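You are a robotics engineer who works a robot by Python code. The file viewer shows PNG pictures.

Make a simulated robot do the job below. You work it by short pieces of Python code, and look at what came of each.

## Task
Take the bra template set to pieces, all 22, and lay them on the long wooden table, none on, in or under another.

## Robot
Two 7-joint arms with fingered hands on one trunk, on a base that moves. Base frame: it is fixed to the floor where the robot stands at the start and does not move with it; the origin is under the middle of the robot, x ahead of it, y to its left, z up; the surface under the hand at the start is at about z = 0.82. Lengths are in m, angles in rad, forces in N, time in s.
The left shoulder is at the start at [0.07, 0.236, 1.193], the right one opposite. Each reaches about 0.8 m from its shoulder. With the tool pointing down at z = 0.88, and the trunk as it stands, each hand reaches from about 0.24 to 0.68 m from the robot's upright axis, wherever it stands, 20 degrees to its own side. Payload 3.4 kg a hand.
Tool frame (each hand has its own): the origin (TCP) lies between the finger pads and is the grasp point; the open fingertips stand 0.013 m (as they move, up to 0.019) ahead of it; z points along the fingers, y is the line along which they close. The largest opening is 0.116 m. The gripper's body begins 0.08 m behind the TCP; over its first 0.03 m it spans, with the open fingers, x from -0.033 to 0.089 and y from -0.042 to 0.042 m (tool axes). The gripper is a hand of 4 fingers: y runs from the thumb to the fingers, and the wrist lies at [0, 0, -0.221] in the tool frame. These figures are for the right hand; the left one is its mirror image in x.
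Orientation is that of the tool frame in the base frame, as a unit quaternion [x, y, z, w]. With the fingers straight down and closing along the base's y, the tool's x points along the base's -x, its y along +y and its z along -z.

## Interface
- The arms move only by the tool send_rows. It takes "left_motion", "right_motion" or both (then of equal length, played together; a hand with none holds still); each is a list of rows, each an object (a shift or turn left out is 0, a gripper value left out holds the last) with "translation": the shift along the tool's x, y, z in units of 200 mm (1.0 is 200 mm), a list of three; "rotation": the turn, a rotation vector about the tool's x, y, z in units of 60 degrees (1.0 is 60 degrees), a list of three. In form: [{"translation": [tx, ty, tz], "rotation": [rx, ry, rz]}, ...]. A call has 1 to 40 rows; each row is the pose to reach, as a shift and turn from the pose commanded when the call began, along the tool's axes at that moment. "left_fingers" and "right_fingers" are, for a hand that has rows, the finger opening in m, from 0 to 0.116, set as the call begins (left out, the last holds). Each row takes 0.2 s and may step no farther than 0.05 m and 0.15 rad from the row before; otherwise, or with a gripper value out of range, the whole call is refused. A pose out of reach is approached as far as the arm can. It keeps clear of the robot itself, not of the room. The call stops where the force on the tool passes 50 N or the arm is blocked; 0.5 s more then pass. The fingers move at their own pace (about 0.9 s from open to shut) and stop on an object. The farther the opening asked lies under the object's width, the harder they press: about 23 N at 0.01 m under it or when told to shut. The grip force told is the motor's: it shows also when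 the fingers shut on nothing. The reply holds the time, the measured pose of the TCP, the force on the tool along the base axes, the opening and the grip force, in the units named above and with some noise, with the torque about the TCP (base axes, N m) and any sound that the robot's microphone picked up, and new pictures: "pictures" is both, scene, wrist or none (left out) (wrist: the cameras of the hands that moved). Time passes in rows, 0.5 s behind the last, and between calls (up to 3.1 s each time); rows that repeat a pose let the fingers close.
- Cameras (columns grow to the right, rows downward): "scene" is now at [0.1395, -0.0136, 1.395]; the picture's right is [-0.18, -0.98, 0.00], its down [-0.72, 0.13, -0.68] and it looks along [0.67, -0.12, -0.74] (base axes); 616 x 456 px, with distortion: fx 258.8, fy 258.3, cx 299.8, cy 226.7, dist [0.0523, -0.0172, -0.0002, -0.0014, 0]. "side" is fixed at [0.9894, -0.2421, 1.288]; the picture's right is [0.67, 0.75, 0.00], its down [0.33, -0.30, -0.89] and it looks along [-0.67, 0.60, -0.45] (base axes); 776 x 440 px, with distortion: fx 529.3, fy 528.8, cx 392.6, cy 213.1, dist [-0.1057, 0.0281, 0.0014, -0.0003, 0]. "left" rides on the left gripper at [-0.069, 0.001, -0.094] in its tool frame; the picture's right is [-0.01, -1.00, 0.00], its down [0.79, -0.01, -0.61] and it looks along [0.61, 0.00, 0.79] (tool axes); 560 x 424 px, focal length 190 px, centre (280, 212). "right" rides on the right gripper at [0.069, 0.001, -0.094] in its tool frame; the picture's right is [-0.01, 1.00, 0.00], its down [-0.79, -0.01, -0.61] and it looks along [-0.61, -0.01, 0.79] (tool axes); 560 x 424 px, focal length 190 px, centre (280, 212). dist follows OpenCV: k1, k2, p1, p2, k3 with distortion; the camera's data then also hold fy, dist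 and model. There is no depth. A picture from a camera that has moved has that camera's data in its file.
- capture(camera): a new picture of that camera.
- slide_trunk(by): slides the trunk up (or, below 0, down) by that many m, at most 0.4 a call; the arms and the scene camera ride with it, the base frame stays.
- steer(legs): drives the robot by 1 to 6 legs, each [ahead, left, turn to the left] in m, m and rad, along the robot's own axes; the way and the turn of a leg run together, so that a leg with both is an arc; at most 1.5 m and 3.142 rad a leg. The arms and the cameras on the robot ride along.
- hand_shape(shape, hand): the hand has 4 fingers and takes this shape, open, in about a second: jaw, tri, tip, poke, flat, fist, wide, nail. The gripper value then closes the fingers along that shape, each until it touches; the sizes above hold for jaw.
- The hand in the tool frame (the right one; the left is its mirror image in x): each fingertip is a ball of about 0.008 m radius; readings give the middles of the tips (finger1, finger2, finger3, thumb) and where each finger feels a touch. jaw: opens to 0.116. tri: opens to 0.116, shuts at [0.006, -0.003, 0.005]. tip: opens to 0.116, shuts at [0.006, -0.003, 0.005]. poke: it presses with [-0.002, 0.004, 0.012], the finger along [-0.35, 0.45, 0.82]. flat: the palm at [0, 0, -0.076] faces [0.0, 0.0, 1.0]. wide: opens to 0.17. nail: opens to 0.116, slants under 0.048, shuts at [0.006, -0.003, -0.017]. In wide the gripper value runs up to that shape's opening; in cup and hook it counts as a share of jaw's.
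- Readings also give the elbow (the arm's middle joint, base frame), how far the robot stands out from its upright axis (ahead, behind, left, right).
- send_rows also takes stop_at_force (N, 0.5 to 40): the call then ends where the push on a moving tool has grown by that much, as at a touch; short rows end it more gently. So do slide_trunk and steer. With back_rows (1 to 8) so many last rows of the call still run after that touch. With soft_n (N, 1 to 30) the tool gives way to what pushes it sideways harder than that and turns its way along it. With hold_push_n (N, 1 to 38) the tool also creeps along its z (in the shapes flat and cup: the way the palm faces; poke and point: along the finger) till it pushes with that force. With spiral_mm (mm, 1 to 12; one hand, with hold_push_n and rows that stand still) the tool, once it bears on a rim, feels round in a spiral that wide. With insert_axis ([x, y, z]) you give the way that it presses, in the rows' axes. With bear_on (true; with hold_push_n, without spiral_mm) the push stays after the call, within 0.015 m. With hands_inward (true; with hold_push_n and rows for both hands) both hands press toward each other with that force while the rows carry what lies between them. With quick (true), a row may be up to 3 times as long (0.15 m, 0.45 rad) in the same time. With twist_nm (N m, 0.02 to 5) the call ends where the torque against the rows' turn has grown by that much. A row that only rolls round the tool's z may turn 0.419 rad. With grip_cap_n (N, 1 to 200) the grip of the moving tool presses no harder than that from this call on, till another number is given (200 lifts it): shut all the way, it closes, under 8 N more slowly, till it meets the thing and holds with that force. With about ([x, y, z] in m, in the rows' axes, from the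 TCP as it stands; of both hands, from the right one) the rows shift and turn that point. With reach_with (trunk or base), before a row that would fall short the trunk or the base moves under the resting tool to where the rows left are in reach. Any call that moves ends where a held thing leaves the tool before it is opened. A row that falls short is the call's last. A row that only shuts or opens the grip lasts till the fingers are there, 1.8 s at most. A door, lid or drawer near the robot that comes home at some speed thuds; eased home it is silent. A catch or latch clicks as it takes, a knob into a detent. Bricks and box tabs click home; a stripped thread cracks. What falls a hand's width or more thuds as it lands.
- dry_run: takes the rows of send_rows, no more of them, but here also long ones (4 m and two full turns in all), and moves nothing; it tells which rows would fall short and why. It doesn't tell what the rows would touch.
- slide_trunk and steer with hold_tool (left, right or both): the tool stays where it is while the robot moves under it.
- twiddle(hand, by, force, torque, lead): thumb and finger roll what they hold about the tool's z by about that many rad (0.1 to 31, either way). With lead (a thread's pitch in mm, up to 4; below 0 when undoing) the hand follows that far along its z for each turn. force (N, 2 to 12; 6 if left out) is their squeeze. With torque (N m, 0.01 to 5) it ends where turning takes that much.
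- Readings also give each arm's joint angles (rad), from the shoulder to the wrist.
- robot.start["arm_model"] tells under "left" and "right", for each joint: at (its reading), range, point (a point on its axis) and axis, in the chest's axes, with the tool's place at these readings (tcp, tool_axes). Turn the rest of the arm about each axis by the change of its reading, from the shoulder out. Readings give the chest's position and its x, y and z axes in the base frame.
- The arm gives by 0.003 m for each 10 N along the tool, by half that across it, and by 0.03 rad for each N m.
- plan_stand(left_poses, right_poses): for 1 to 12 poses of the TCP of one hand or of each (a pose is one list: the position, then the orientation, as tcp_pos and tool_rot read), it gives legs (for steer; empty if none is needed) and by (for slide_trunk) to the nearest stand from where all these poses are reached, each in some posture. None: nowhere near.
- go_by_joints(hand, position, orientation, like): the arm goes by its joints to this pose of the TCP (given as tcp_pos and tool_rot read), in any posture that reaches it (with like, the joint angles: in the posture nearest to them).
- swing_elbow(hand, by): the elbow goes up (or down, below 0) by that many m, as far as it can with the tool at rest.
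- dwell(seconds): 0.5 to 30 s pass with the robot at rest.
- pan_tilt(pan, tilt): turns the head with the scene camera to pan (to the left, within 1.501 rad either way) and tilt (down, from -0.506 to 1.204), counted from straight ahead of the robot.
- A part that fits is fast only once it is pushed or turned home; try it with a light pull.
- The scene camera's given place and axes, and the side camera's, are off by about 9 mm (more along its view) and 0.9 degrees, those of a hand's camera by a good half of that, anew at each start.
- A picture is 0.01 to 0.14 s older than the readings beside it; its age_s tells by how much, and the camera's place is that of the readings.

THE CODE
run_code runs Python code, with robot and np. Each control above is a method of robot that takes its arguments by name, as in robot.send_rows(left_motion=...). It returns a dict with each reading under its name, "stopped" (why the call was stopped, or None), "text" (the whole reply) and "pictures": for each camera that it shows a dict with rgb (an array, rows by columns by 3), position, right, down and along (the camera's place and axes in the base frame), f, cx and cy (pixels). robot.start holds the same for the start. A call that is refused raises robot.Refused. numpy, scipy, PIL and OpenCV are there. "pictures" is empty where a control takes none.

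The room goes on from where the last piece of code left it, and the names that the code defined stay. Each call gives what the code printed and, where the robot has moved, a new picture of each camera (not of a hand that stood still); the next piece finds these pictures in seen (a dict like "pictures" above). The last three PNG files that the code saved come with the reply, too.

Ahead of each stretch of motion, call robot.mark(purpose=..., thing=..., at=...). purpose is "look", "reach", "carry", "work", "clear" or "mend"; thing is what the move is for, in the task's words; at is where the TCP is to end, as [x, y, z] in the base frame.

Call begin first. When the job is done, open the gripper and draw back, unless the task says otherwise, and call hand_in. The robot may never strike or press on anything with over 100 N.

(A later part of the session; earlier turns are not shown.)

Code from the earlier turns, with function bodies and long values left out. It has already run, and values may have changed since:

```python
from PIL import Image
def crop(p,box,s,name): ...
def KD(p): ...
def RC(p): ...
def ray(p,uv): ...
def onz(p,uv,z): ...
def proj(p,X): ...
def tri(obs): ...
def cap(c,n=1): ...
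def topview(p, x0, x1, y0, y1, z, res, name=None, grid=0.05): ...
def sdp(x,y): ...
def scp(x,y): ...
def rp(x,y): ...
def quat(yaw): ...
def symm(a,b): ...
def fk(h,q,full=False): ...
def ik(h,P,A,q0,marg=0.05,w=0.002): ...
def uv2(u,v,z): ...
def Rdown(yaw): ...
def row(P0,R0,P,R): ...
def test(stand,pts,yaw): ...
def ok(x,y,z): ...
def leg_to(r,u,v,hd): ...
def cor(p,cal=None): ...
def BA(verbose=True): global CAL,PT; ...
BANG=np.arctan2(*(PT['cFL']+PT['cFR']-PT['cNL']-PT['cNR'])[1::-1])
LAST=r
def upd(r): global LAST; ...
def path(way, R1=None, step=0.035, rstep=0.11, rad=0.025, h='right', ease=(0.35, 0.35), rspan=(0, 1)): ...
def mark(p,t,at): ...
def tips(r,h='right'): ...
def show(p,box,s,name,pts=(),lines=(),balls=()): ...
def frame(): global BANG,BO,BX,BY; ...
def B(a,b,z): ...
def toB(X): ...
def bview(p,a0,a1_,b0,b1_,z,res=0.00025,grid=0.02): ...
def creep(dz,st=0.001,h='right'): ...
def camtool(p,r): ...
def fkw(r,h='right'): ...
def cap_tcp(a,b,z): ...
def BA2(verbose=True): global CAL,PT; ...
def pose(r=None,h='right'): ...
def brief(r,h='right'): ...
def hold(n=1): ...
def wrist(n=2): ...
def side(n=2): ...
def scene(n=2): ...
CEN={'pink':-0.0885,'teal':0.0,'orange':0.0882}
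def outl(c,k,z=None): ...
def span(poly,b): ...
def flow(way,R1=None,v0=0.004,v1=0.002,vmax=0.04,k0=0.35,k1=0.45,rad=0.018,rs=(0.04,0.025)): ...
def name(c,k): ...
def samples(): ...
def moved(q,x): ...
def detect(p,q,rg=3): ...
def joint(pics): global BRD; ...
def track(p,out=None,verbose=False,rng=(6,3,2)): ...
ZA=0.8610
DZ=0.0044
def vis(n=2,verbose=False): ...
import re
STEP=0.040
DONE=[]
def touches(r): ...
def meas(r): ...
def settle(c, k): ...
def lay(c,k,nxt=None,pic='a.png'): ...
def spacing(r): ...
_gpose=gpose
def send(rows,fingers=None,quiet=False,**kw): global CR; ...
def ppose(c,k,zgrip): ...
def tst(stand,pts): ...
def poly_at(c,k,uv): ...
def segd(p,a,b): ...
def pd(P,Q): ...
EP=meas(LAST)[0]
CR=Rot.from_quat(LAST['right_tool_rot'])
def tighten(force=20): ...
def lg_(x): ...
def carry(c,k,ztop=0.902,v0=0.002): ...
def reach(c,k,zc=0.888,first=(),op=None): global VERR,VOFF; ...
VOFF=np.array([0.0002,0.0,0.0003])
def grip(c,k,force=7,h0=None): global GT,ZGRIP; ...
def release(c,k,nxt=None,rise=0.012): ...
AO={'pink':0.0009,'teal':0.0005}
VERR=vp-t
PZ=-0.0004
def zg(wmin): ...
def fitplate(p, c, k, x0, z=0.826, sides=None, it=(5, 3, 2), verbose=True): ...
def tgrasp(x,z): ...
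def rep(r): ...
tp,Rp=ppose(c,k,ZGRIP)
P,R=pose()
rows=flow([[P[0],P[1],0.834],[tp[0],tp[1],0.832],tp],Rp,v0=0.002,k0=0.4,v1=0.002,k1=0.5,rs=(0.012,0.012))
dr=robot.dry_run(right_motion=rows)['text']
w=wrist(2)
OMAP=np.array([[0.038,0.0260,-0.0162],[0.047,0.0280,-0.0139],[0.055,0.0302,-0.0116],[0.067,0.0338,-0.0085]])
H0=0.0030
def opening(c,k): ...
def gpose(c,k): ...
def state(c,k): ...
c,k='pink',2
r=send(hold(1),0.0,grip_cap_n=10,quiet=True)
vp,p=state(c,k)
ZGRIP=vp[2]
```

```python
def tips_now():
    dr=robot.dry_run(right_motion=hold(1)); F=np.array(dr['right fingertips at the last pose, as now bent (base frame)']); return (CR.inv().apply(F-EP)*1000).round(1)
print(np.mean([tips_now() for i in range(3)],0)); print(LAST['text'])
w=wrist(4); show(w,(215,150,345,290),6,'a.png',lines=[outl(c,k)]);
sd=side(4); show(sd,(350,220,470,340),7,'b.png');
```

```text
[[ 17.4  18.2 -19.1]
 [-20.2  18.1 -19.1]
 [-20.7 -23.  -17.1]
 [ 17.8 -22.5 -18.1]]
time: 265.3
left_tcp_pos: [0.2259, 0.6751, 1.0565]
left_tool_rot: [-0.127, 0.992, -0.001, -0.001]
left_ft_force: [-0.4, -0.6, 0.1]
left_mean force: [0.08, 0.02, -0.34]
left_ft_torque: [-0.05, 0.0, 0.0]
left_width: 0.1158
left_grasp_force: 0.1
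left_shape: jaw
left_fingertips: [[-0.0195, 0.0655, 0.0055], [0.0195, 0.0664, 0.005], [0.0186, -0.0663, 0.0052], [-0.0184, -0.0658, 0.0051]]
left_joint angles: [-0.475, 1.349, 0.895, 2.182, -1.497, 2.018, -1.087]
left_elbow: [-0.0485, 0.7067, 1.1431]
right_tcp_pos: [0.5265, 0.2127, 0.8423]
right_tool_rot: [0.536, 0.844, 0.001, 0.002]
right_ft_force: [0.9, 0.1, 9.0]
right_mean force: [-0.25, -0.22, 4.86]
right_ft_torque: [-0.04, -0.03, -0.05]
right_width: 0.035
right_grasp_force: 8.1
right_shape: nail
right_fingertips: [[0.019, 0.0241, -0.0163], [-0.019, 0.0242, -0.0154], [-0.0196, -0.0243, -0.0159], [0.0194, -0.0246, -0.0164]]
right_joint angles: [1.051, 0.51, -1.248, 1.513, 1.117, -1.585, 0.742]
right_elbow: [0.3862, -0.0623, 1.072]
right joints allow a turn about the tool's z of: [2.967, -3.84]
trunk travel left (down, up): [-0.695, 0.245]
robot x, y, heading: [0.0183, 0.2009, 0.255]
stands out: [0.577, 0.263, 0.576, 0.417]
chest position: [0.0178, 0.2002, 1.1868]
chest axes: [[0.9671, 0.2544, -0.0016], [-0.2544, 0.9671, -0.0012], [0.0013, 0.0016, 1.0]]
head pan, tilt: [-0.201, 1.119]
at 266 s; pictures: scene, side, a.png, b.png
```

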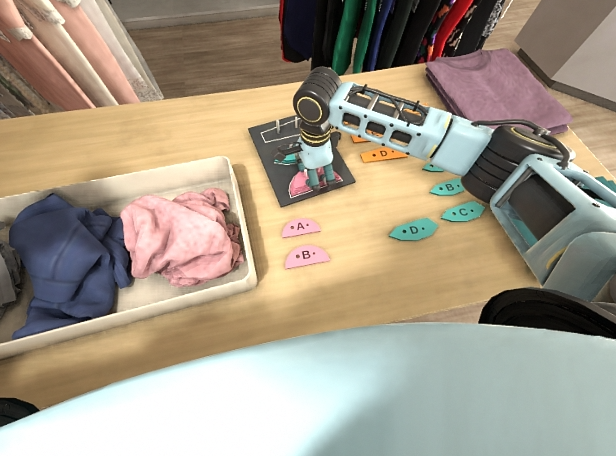

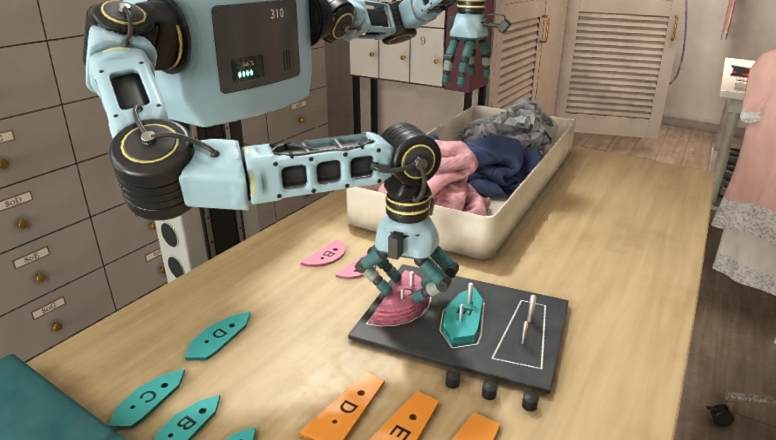

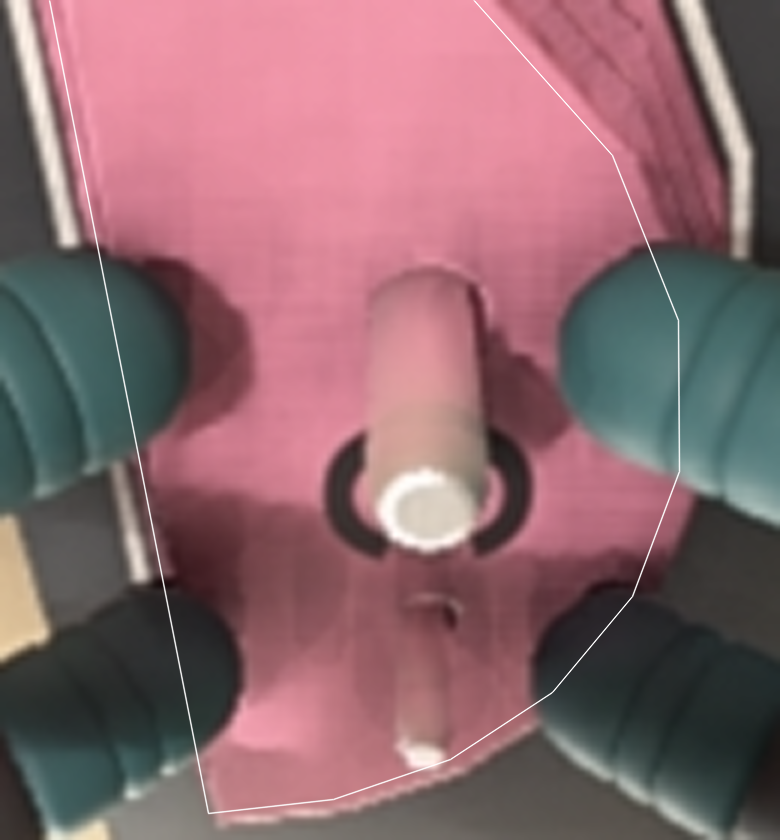

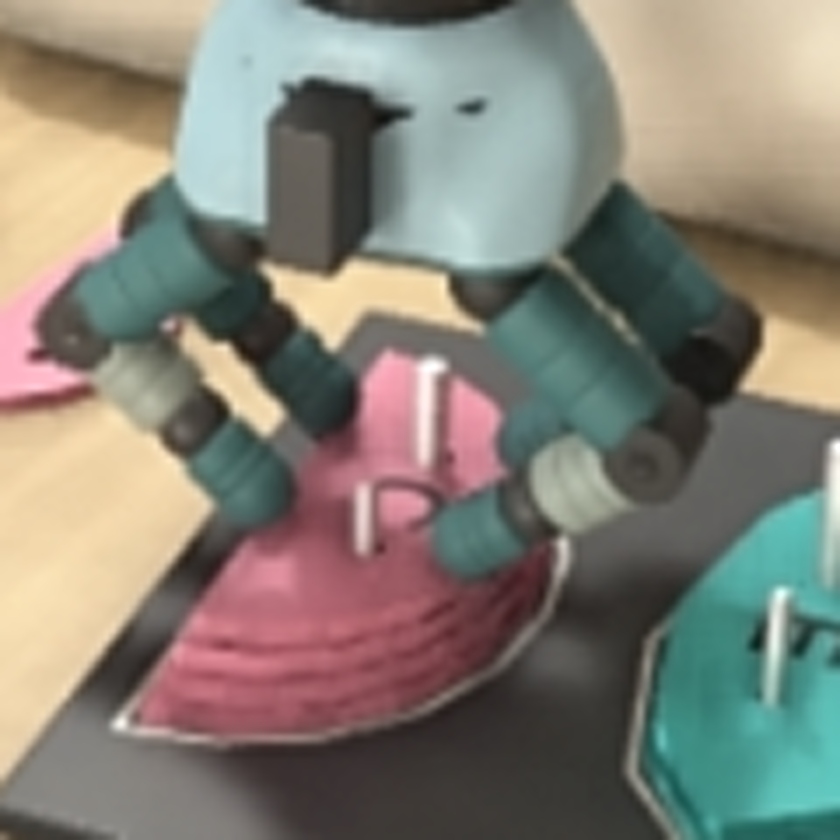

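```python
P,R=pose(); up=np.r_[(gpose(c,k)[0]-VOFF)[:2],0.873]; mark('mend',name(c,k),up)
rows=[row(P,R,P+[0,0,z],R) for z in (0.001,0.003)]+[row(P,R,P+(up-P)*f,R) for f in (0.25,0.55,0.85,1.0)]
r=send(rows,0.047,grip_cap_n=5,quiet=True); brief(r)
r=upd(robot.hand_shape(shape='tip',hand='right')); print(r['right_shape'],r['right_ft_force'],r['right_fingertips'])
# grips in the tip shape
MODE={kk:'pad' for kk in [('pink',2),('pink',3),('pink',4),('teal',4)]}
def opening(c,k): return max(_gpose(c,k)[3:])+(0.006 if MODE.get((c,k))=='pad' else -0.001)
def gpose(c,k):
    t,d,m,w1,w2=_gpose(c,k); t=t+AO.get(c,0)*BX; t[2]=ZA-0.005*k+(0.0047 if MODE.get((c,k))=='pad' else 0.0092); return t,d,m,w1,w2
vp,vy,p,n,e=vis(3); t,d,m,w1,w2=gpose(c,k); print('err',((toB(vp)-toB(t))*1000).round(1),n,e,((vp-EP)*1000).round(1))
show(p,(170,80,400,300),3,'g.png',lines=[outl(c,k)]);
```

```text
t268.7 est [0.5276 0.2106 0.8726] B [-0.0903 -0.0002] yaw -64.8 tilt [0.003 0.001] F [0.6, 1.3, 0.2] w 0.0471 g 0.0 stop None
tip [-0.1, 1.0, 0.3] [[0.019, 0.0645, 0.0044], [-0.0189, 0.0659, 0.004], [-0.0188, -0.0651, 0.0045], [0.0189, -0.0643, 0.0053]]
err [-0.9 -0.2 16.9] 230 0.09396938542270672 [ 0. -0.  0.]
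at 270 s; pictures: scene, right, side, g.png
```

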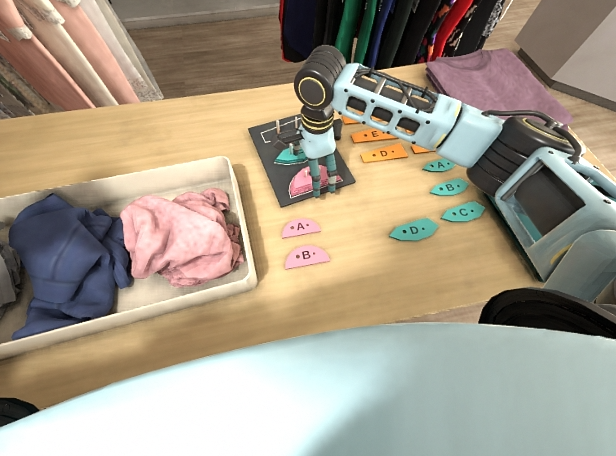

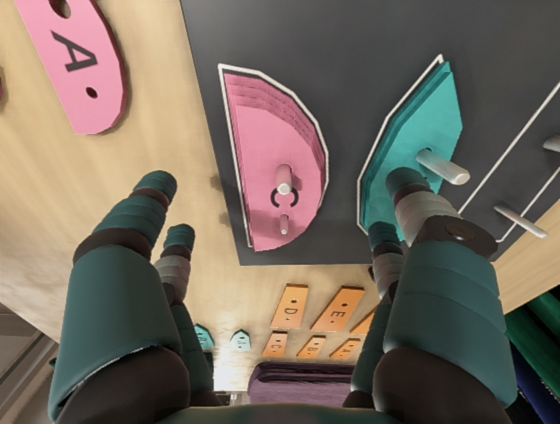

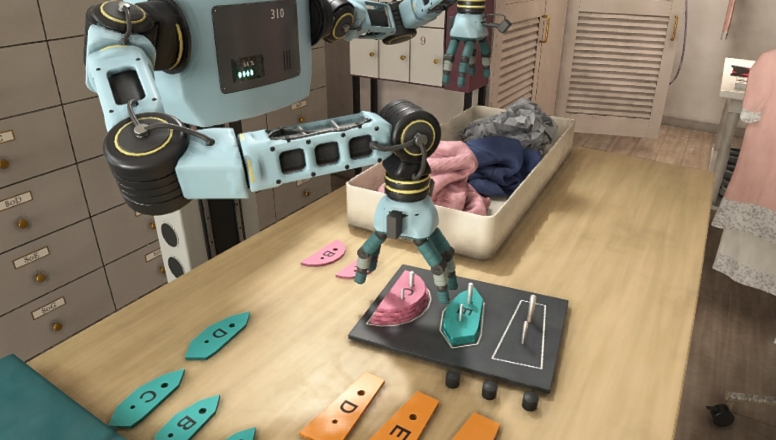

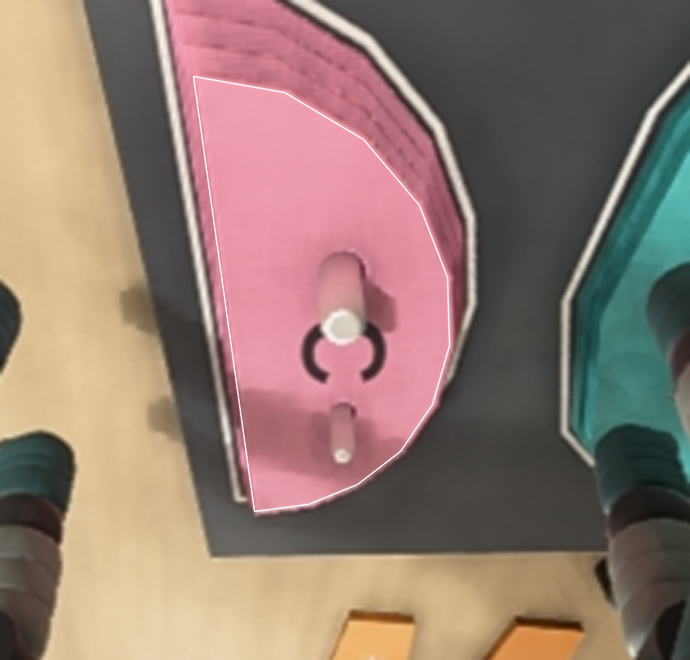

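```python
P,R=pose(); g=P-(vp-t); mark('mend',name(c,k),g)
rows=[row(P,R,P+(g-P)*f,R) for f in (0.05,0.2,0.45,0.72,0.92,1.0,1.0)]
r=send(rows,opening(c,k),quiet=True); print(r['stopped']); vp,p=state(c,k)
show(p,(170,80,400,300),3,'b.png',lines=[outl(c,k)]);
```

```text
None
g 0.0 F [-0.4, -0.3, -0.5] None tips [0.0665 0.0664] y [ 33.1  32.6 -33.8 -33.4] z [4.7 4.1 5.  4.8]
   touch rel. to tip (dx,inward,down): [None, None, None, None]
   a,b err [ 0.2 -1. ] h [0.3 0.9 0.  0.2] TCP-top 5.0 widths [0.0445 0.0445]
at 273 s; pictures: scene, right, side, b.png
```

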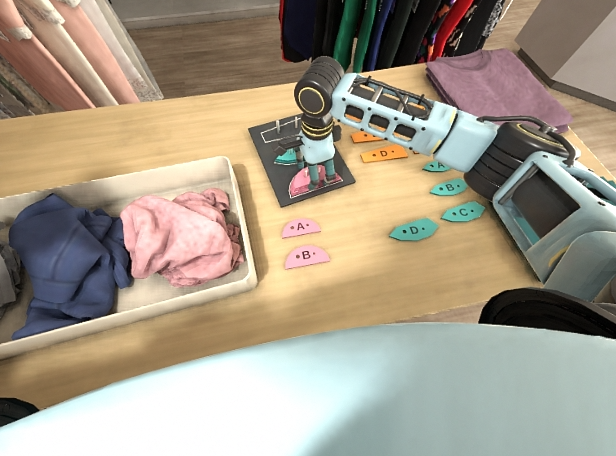

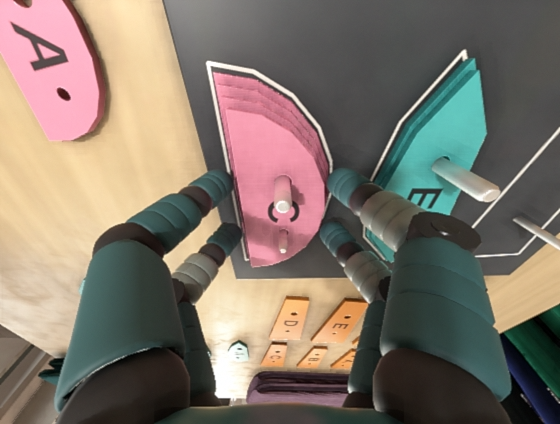

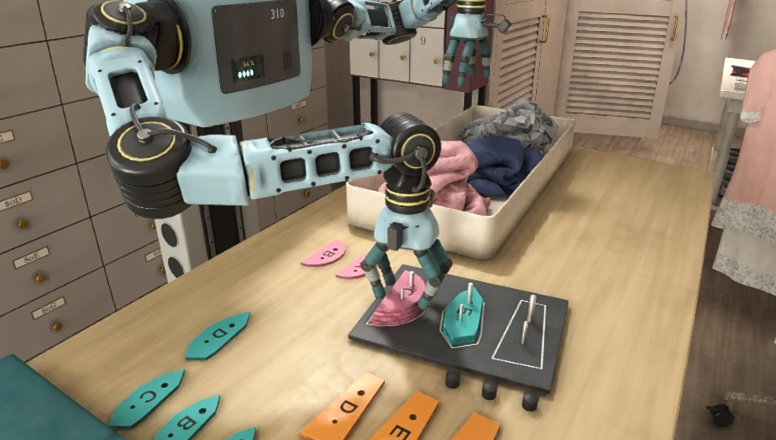

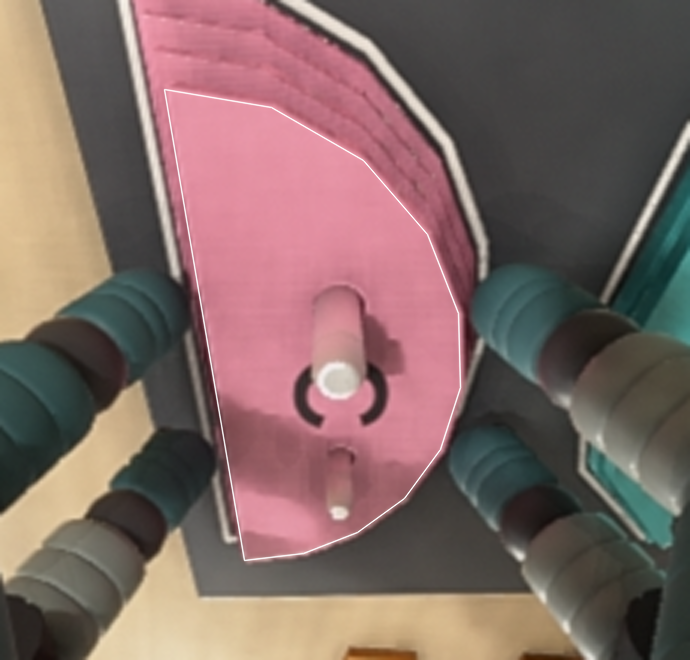

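```python
r=send(hold(1),0.0,grip_cap_n=5,quiet=True); print(r['time'],r['right_width']); vp,p=state(c,k); ZGRIP=vp[2]; pG=p
show(p,(170,80,400,300),3,'g.png',lines=[outl(c,k)]); print(tips_now())
```

```text
274.2 0.0418
g 5.2 F [-0.4, -0.5, -0.2] [-0.16, -0.41, 0.37] tips [0.0574 0.0569] y [ 29.6  28.8 -28.1 -27.8] z [5.7 5.1 5.2 3.5]
   touch rel. to tip (dx,inward,down): [(-1.2, 5.1, -0.4), (2.8, 4.8, 0.0), (0.2, 6.6, -0.4), (-0.2, 4.8, 1.4)]
   a,b err [ 0.  -1.2] h [-0.5  0.1  0.   1.7] TCP-top 5.2 widths [0.0445 0.0445]
[[ 18.9  29.7   4.6]
 [-19.6  29.3   5.7]
 [-19.2 -28.    5.5]
 [ 18.4 -28.    4.5]]
at 274 s; pictures: scene, right, side, g.png
```

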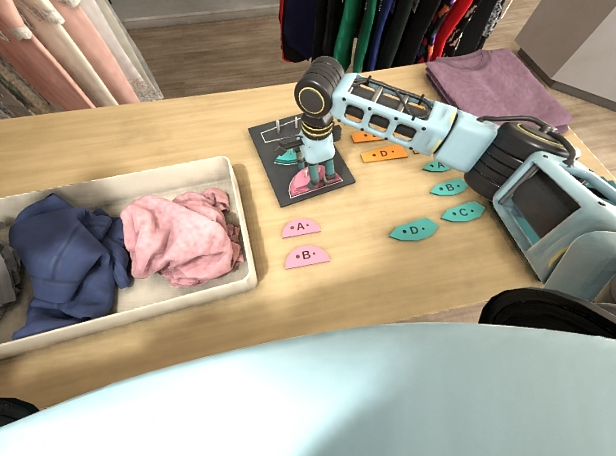

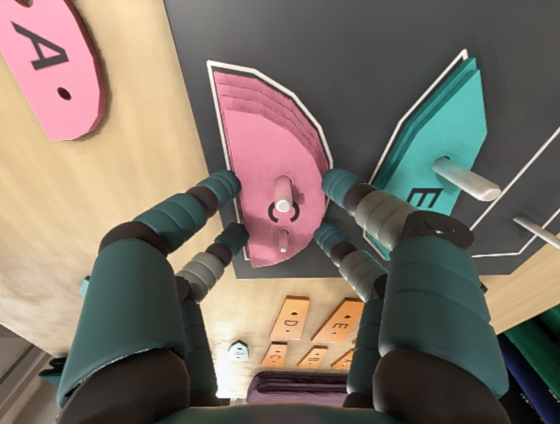

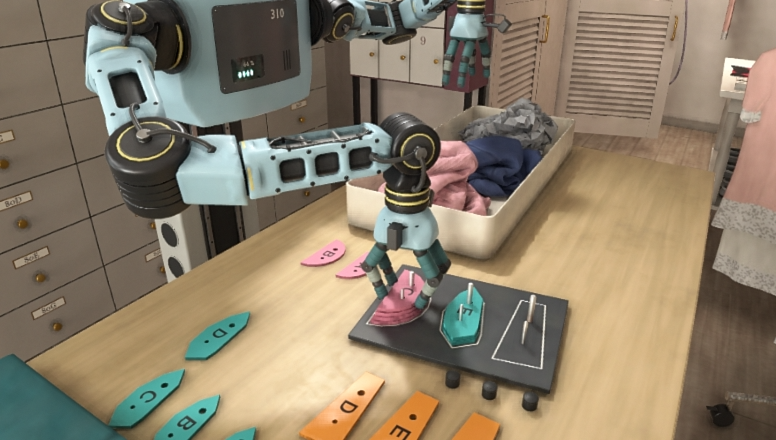

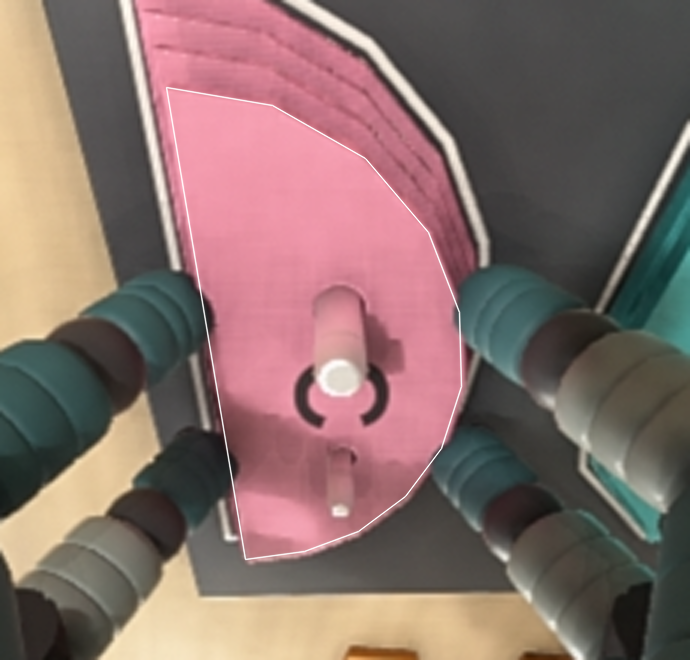

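```python
P,R=pose(); pp,Rp=ppose(c,k,ZGRIP); mark('carry',name(c,k),pp); print(pp)
r=send(flow([P+[0,0,0.02]],v0=0.002,k0=0.33,v1=0.006,k1=0.6),quiet=True); print(r['stopped'],r['time']); vp,p=state(c,k)
xP,lP=fitplate(p,c,k,[*B(CEN[c],0,0)[:2],BANG],z=ZA-0.005*k+vp[2]-ZGRIP) if False else (None,None)
show(p,(170,80,400,300),3,'g.png',lines=[outl(c,k,ZA-0.005*k+DZ+vp[2]-ZGRIP)]);
a_=show(pG,(230,160,330,280),5,None); b_=show(p,(230,160,330,280),5,None); Image.fromarray(np.hstack([a_,b_])).save('b.png')
sd=side(4); show(sd,(350,220,470,340),7,'a.png');
```

```text
[0.4437 0.1224 0.8355]
None 275.7
g 5.1 F [-0.3, -0.7, 0.1] None tips [0.0574 0.057 ] y [ 29.6  28.8 -28.2 -27.8] z [5.7 5.1 3.7 5. ]
   touch rel. to tip (dx,inward,down): [(-0.7, 5.5, -1.0), (3.3, 6.2, 0.1), (0.8, 6.1, 1.6), (0.4, 4.9, 0.4)]
   a,b err [ 0.3 -1.1] h [18.8 19.4 20.8 19.5] TCP-top 24.5 widths [0.0445 0.0445]
at 276 s; pictures: scene, right, side, g.png, b.png, a.png
```

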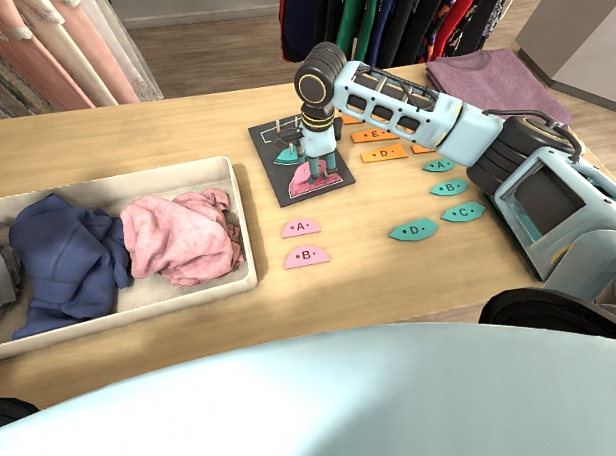

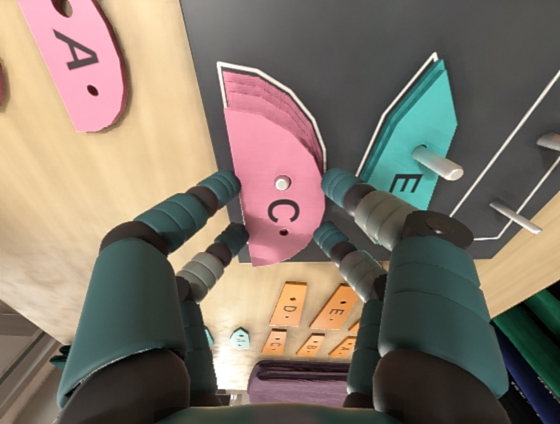

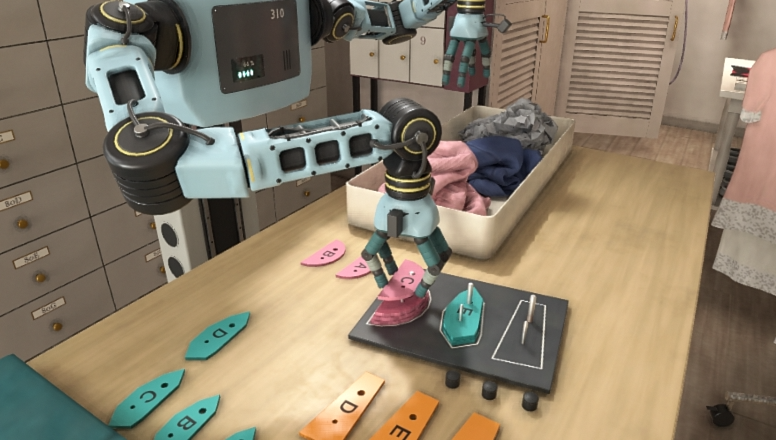

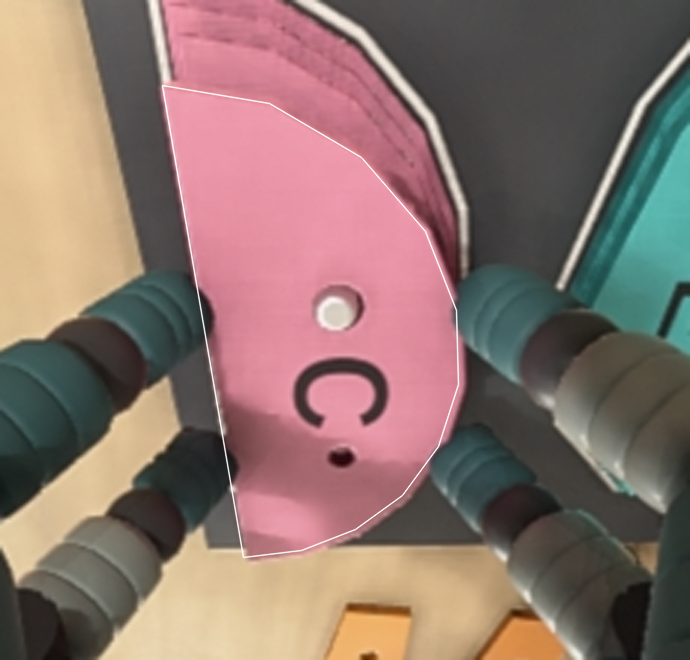

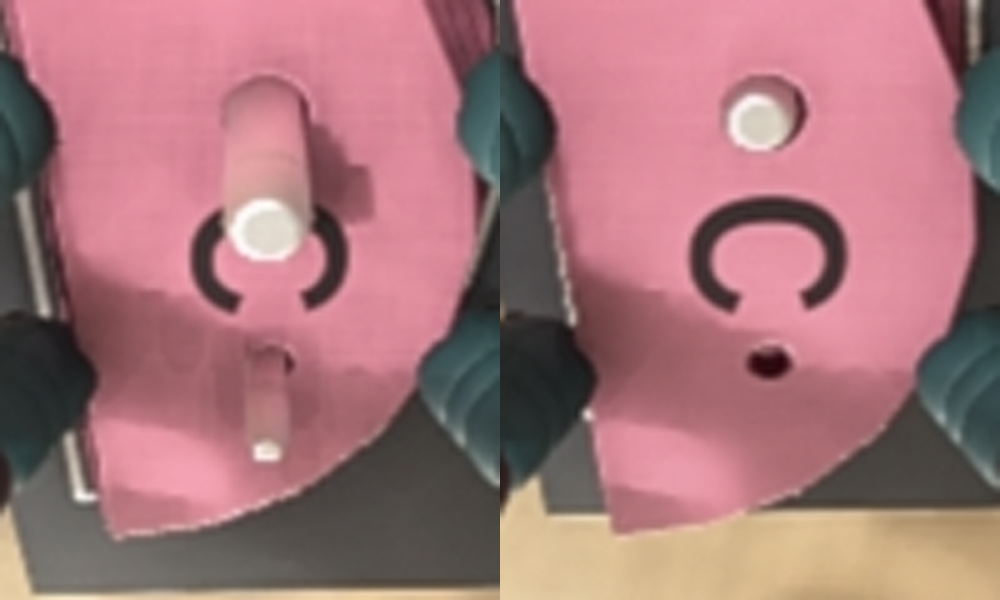

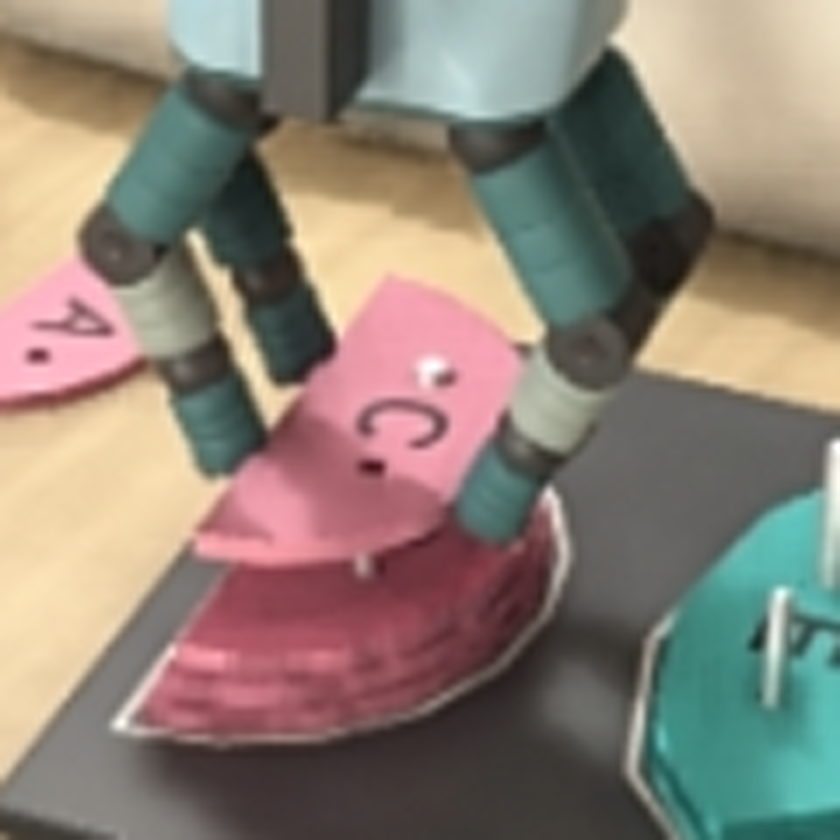

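```python
def carry(c,k,ztop=0.913,v0=0.002,zmid=0.875,vmax=0.034):
    t,Rp=ppose(c,k,ZGRIP); t[2]+=PZ; P,R=pose(); mark('carry',name(c,k),t); s0=np.array(spacing(LAST))
    rows=flow([[P[0],P[1],ztop],[t[0],t[1],zmid],t],Rp,v0=v0,k0=0.33,v1=0.002,k1=0.5,vmax=vmax,rad=0.018,rs=(ztop-0.015-P[2],0.02))
    dr=robot.dry_run(right_motion=rows)['text']; assert 'short' not in dr,dr
    r=send(rows,quiet=True)
    print('carry',c,k,len(rows),'rows; est-target mm',((EP-t)*1000).round(1),'stop',r['stopped'],re.findall('heard.*',r['text'])); rep(r)
    assert not r['stopped'] and np.abs(np.array(spacing(r))-s0).max()<0.005
    return r
def release(c,k,nxt=None,rise=0.012):
    P,R=pose(); mark('clear',name(c,k),P+[0,0,rise]); o=max(gpose(c,k)[3:])+0.006
    if nxt and 0<opening(*nxt)-o<0.006: o=opening(*nxt)
    rows=[row(P,R,P+[0,0,z],R) for z in (0.0002,0.0008,0.004,rise)]
    r=send(rows,o,quiet=True); DONE.append((c,k)); print('released',c,k,'F',r['right_ft_force'],'w',r['right_width'],r.get('right_touch'),r['stopped'],re.findall('heard.*',r['text']))
    w=wrist(2); show(w,(100,60,460,340),2,'c.png')
PZ=-0.001
r=carry(c,k,v0=0.007,ztop=0.915,zmid=0.89); w=wrist(2); show(w,(100,60,460,340),2,'a.png')
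release(c,k,('pink',3))
```

```text
carry pink 2 13 rows; est-target mm [0.3 0.1 0.1] stop None []
g 5.2 F [-0.5, -0.2, 0.5] None tips [0.0574 0.057 ] y [ 29.6  28.8 -28.2 -27.8] z [5.7 5.1 3.7 5. ]
   touch rel. to tip (dx,inward,down): [(-0.7, 4.7, -0.6), (3.1, 5.8, 0.3), (0.9, 6.1, 1.1), (0.6, 5.0, -0.1)]
released pink 2 F [1.2, 0.5, -0.1] w 0.0547 None None []
at 281 s; pictures: scene, right, side, a.png, c.png
```

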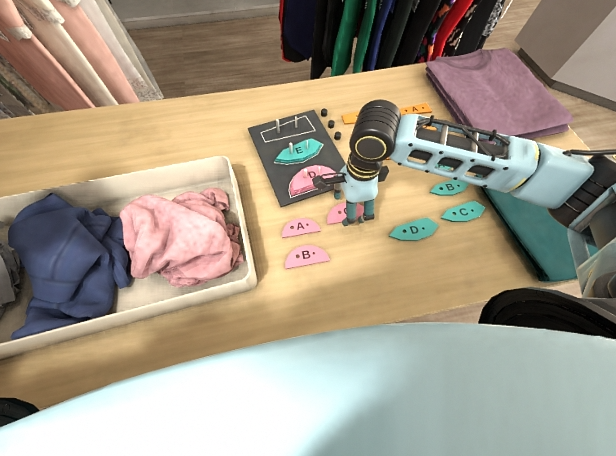

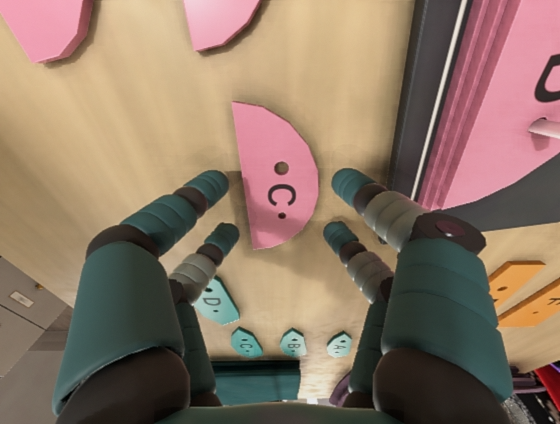

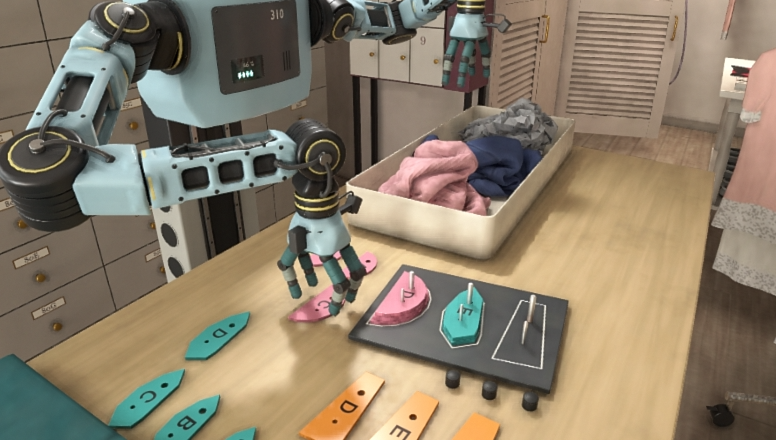

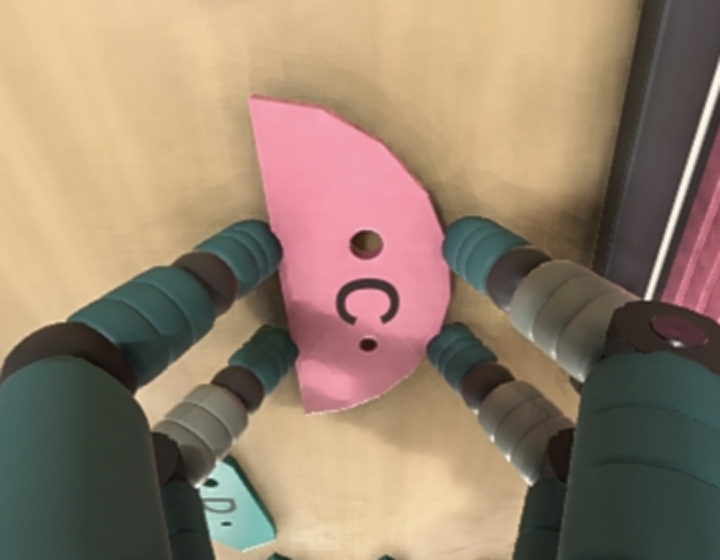

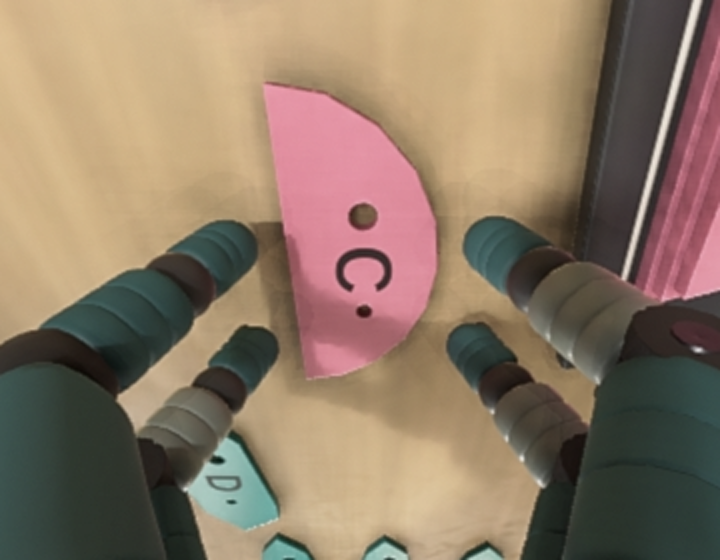

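```python
def gpose(c,k):
    t,d,m,w1,w2=_gpose(c,k); t=t+AO.get(c,0)*BX; t[2]=ZA-0.005*k+(0.0045 if MODE.get((c,k))=='pad' else 0.0092); return t,d,m,w1,w2
def padgrip(c,k,force=5):
    global ZGRIP
    t,d,m,w1,w2=gpose(c,k); P,R=pose(); e=VERR.copy(); e-=BY*(e@BY)*(abs(e@BY)<0.003)
    if e[2]>0.0008 or e[2]<-0.0011 or abs(e@BX)>0.0018:
        send([row(P,R,P-e,R)]*3,quiet=True); print('   trimmed',(e*1000).round(1)); state(c,k)
    r=send(hold(1),0.0,grip_cap_n=force,quiet=True); vp,p=state(c,k); ZGRIP=vp[2]
    show(p,(170,80,400,300),3,'g.png',lines=[outl(c,k)]); print(tips_now().tolist())
    return p
c,k='pink',3
p=reach(c,k,zc=0.908); p=padgrip(c,k)
```

```text
reach pink 3 12 rows; err mm [-0.4 -0.3  0. ] yaw err -0.0 n 180 res 0.14 F [0.1, 1.0, -0.3] touch None voff [0.4 0.  0.2] tips [[36.2, 4.7], [36.0, 5.5], [-35.6, 4.8], [-35.1, 5.1]]
g 5.0 F [-0.2, 0.3, 1.6] [-0.11, -0.04, 0.68] tips [0.0614 0.0611] y [ 30.5  31.6 -29.5 -30.9] z [4.  4.  4.8 4.5]
   touch rel. to tip (dx,inward,down): [(-0.8, 3.8, 1.7), (1.8, 5.0, 2.9), (0.2, 3.6, 1.2), (1.5, 6.5, 0.0)]
   a,b err [-0.6 -0.6] h [0.9 0.9 0.1 0.4] TCP-top 4.9 widths [0.0486 0.0486]
[[17.9, 30.2, 5.0], [-19.6, 30.3, 5.0], [-19.3, -31.5, 4.9], [17.3, -31.9, 4.8]]
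at 285 s; pictures: scene, right, side, b.png, g.png
```

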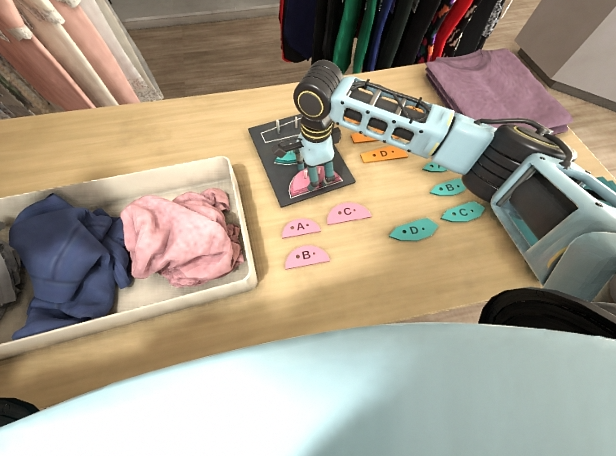

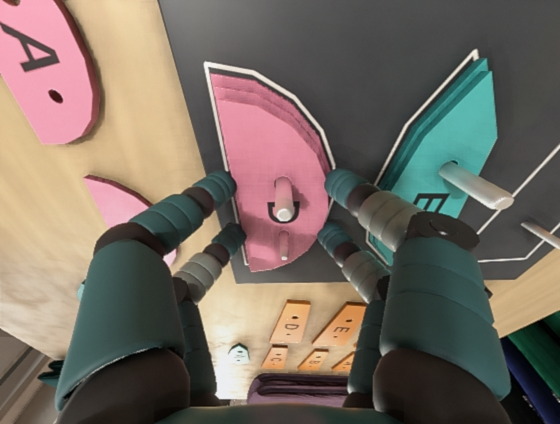

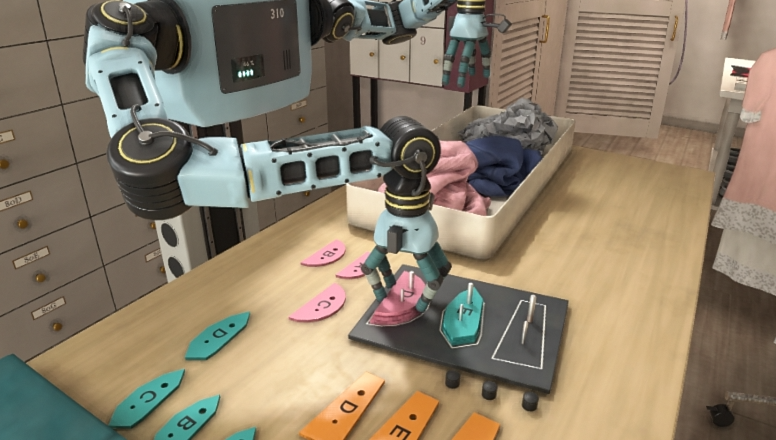

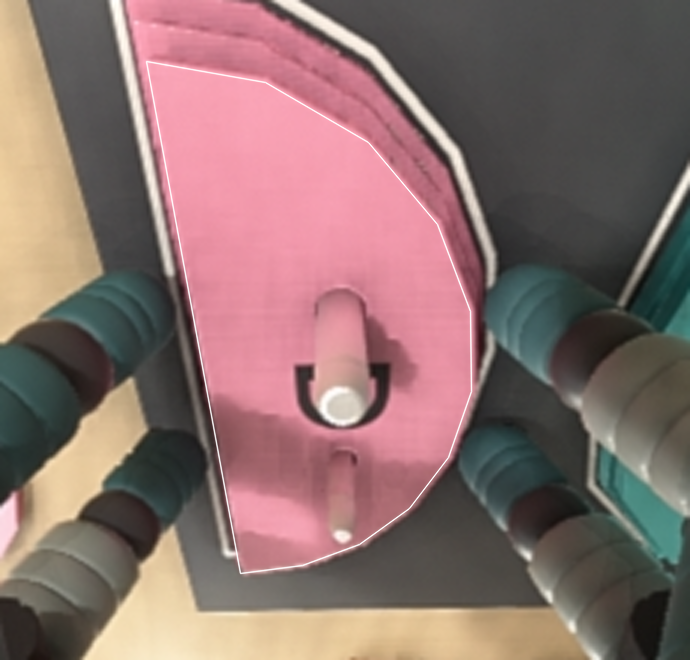

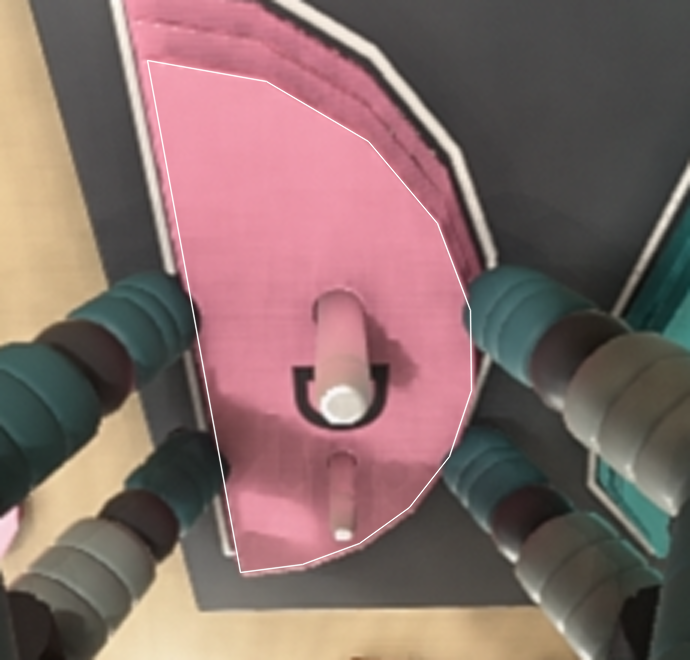

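```python
def liftcheck(c,k,dz=0.024):
    P,R=pose(); pp,Rp=ppose(c,k,ZGRIP); mark('carry',name(c,k),pp); p0=wrist(2)
    r=send(flow([P+[0,0,dz]],v0=0.002,k0=0.4,v1=0.008,k1=0.8),quiet=True); print('lift',r['stopped'],r['time']); vp,p=state(c,k)
    a_=show(p0,(220,90,345,285),4,None); b_=show(p,(220,90,345,285),4,None); Image.fromarray(np.hstack([a_,b_])).save('b.png')
    T=touches(r); f=np.array(r['right_fingertips'])
    dn=np.array([np.nan if x is None else x[2]-a[2] for x,a in zip(T,f)])
    return r,dn
r,dn=liftcheck(c,k); print(dn)
sd=side(4); show(sd,(350,220,470,340),6,'a.png');
```

```text
lift None 286.4
g 4.8 F [0.5, 0.2, -1.1] None tips [0.0614 0.0612] y [ 30.5  31.  -30.2 -30.9] z [4.  4.5 4.8 4.5]
   touch rel. to tip (dx,inward,down): [(-1.3, 6.0, -0.5), (2.2, 4.8, 1.2), (0.4, 6.1, 0.5), (0.6, 5.8, -0.6)]
   a,b err [-0.7 -0.6] h [23.7 23.2 22.9 23.2] TCP-top 27.7 widths [0.0486 0.0486]
[-0.0005  0.0012  0.0005 -0.0006]
at 286 s; pictures: scene, right, side, b.png, a.png
```

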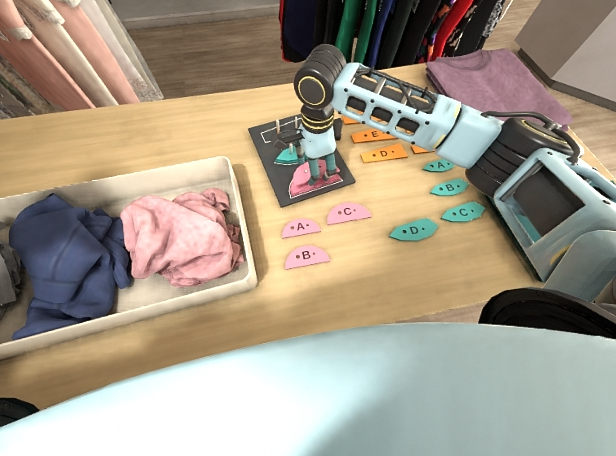

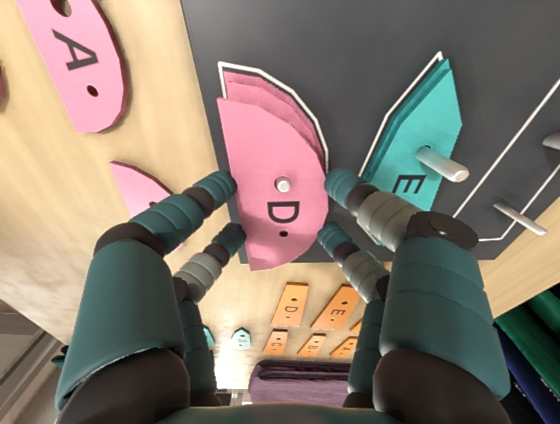

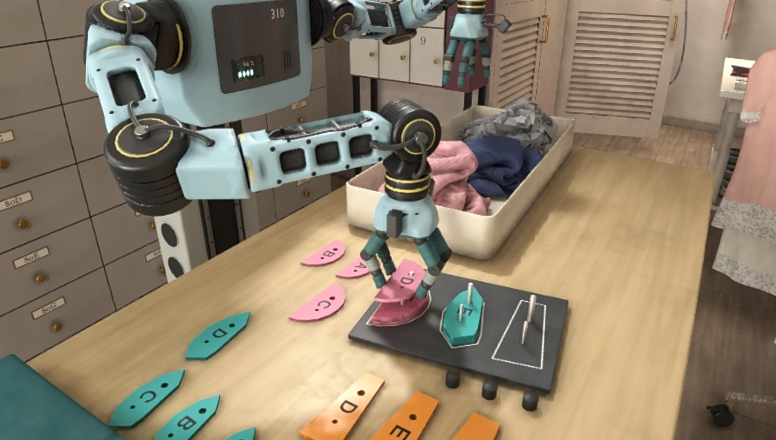

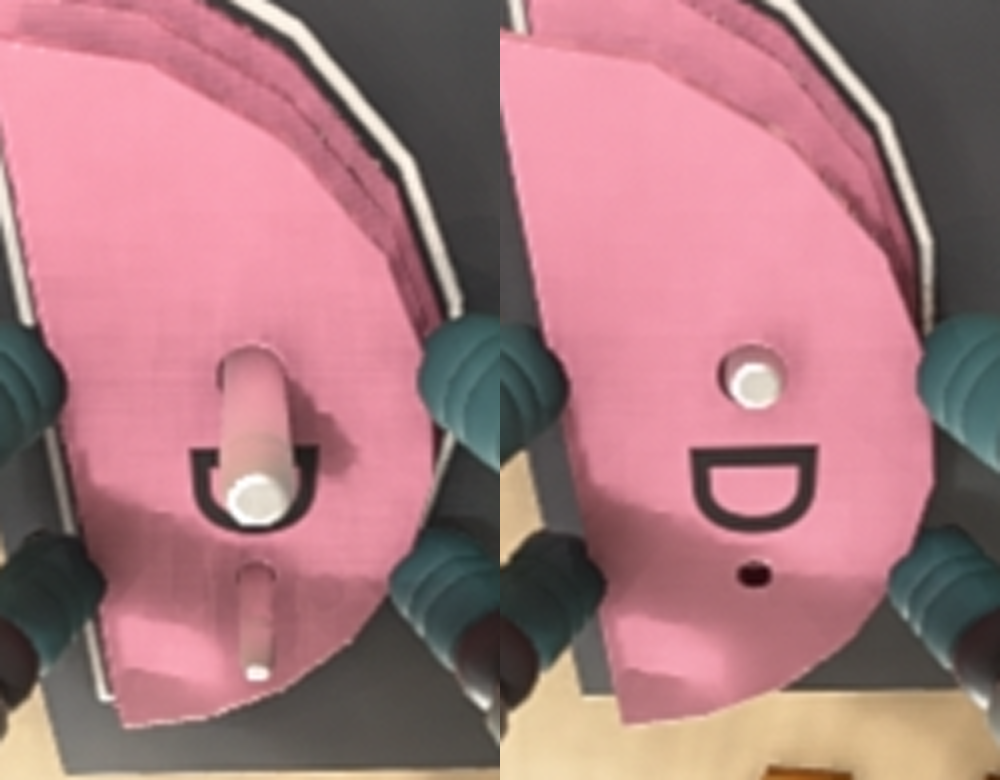

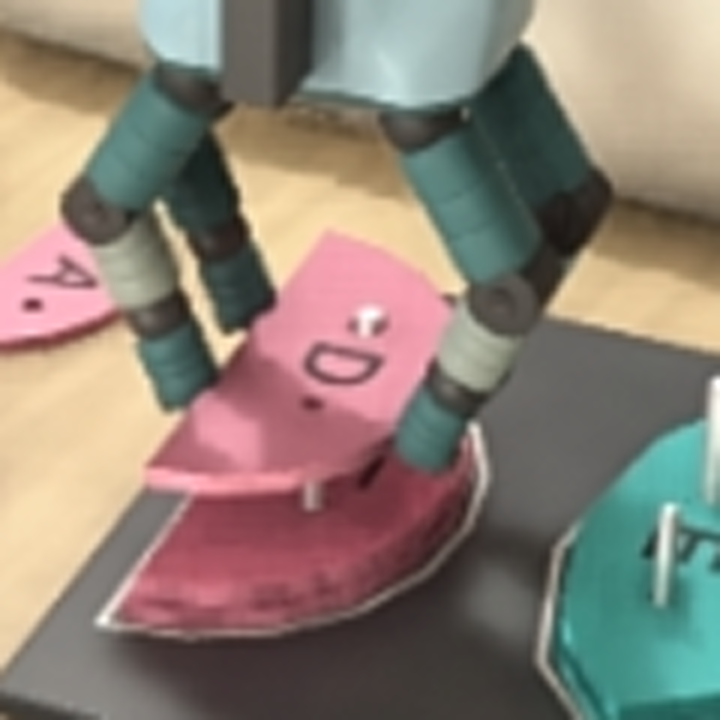

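```python
PZ=-0.0014
r=carry(c,k,v0=0.007,ztop=0.915,zmid=0.88); w=wrist(2); show(w,(100,60,460,340),2,'a.png')
release(c,k,('pink',4))
c,k='pink',4
p=reach(c,k,zc=0.908); vp,p=state(c,k)
```

```text
carry pink 3 14 rows; est-target mm [-0.1 -0.4  0.3] stop None []
g 4.8 F [-0.1, -0.7, -0.2] None tips [0.0614 0.0612] y [ 30.5  31.  -30.2 -30.9] z [4.  4.5 4.8 4.5]
   touch rel. to tip (dx,inward,down): [(-1.5, 5.3, -0.9), (1.7, 4.8, 0.4), (1.0, 6.1, 0.0), (1.0, 5.9, 0.0)]
released pink 3 F [0.3, 0.1, 0.7] w 0.0589 None None []
reach pink 4 14 rows; err mm [-0.1 -0.2 -0.6] yaw err -0.6 n 171 res 0.16 F [0.7, 0.6, -0.2] touch None voff [ 0.5  0.2 -0. ] tips [[38.3, 4.7], [37.5, 5.8], [-37.0, 4.9], [-38.1, 4.3]]
g 0.1 F [0.7, 0.6, -0.2] None tips [0.0764 0.0745] y [ 38.3  37.5 -37.  -38.1] z [4.7 5.8 4.9 4.3]
   touch rel. to tip (dx,inward,down): [None, None, None, None]
   a,b err [-0.1 -0.2] h [-0.8 -1.9 -1.  -0.4] TCP-top 3.9 widths [0.0528 0.0528]
at 295 s; pictures: scene, right, side, a.png, c.png, b.png
```

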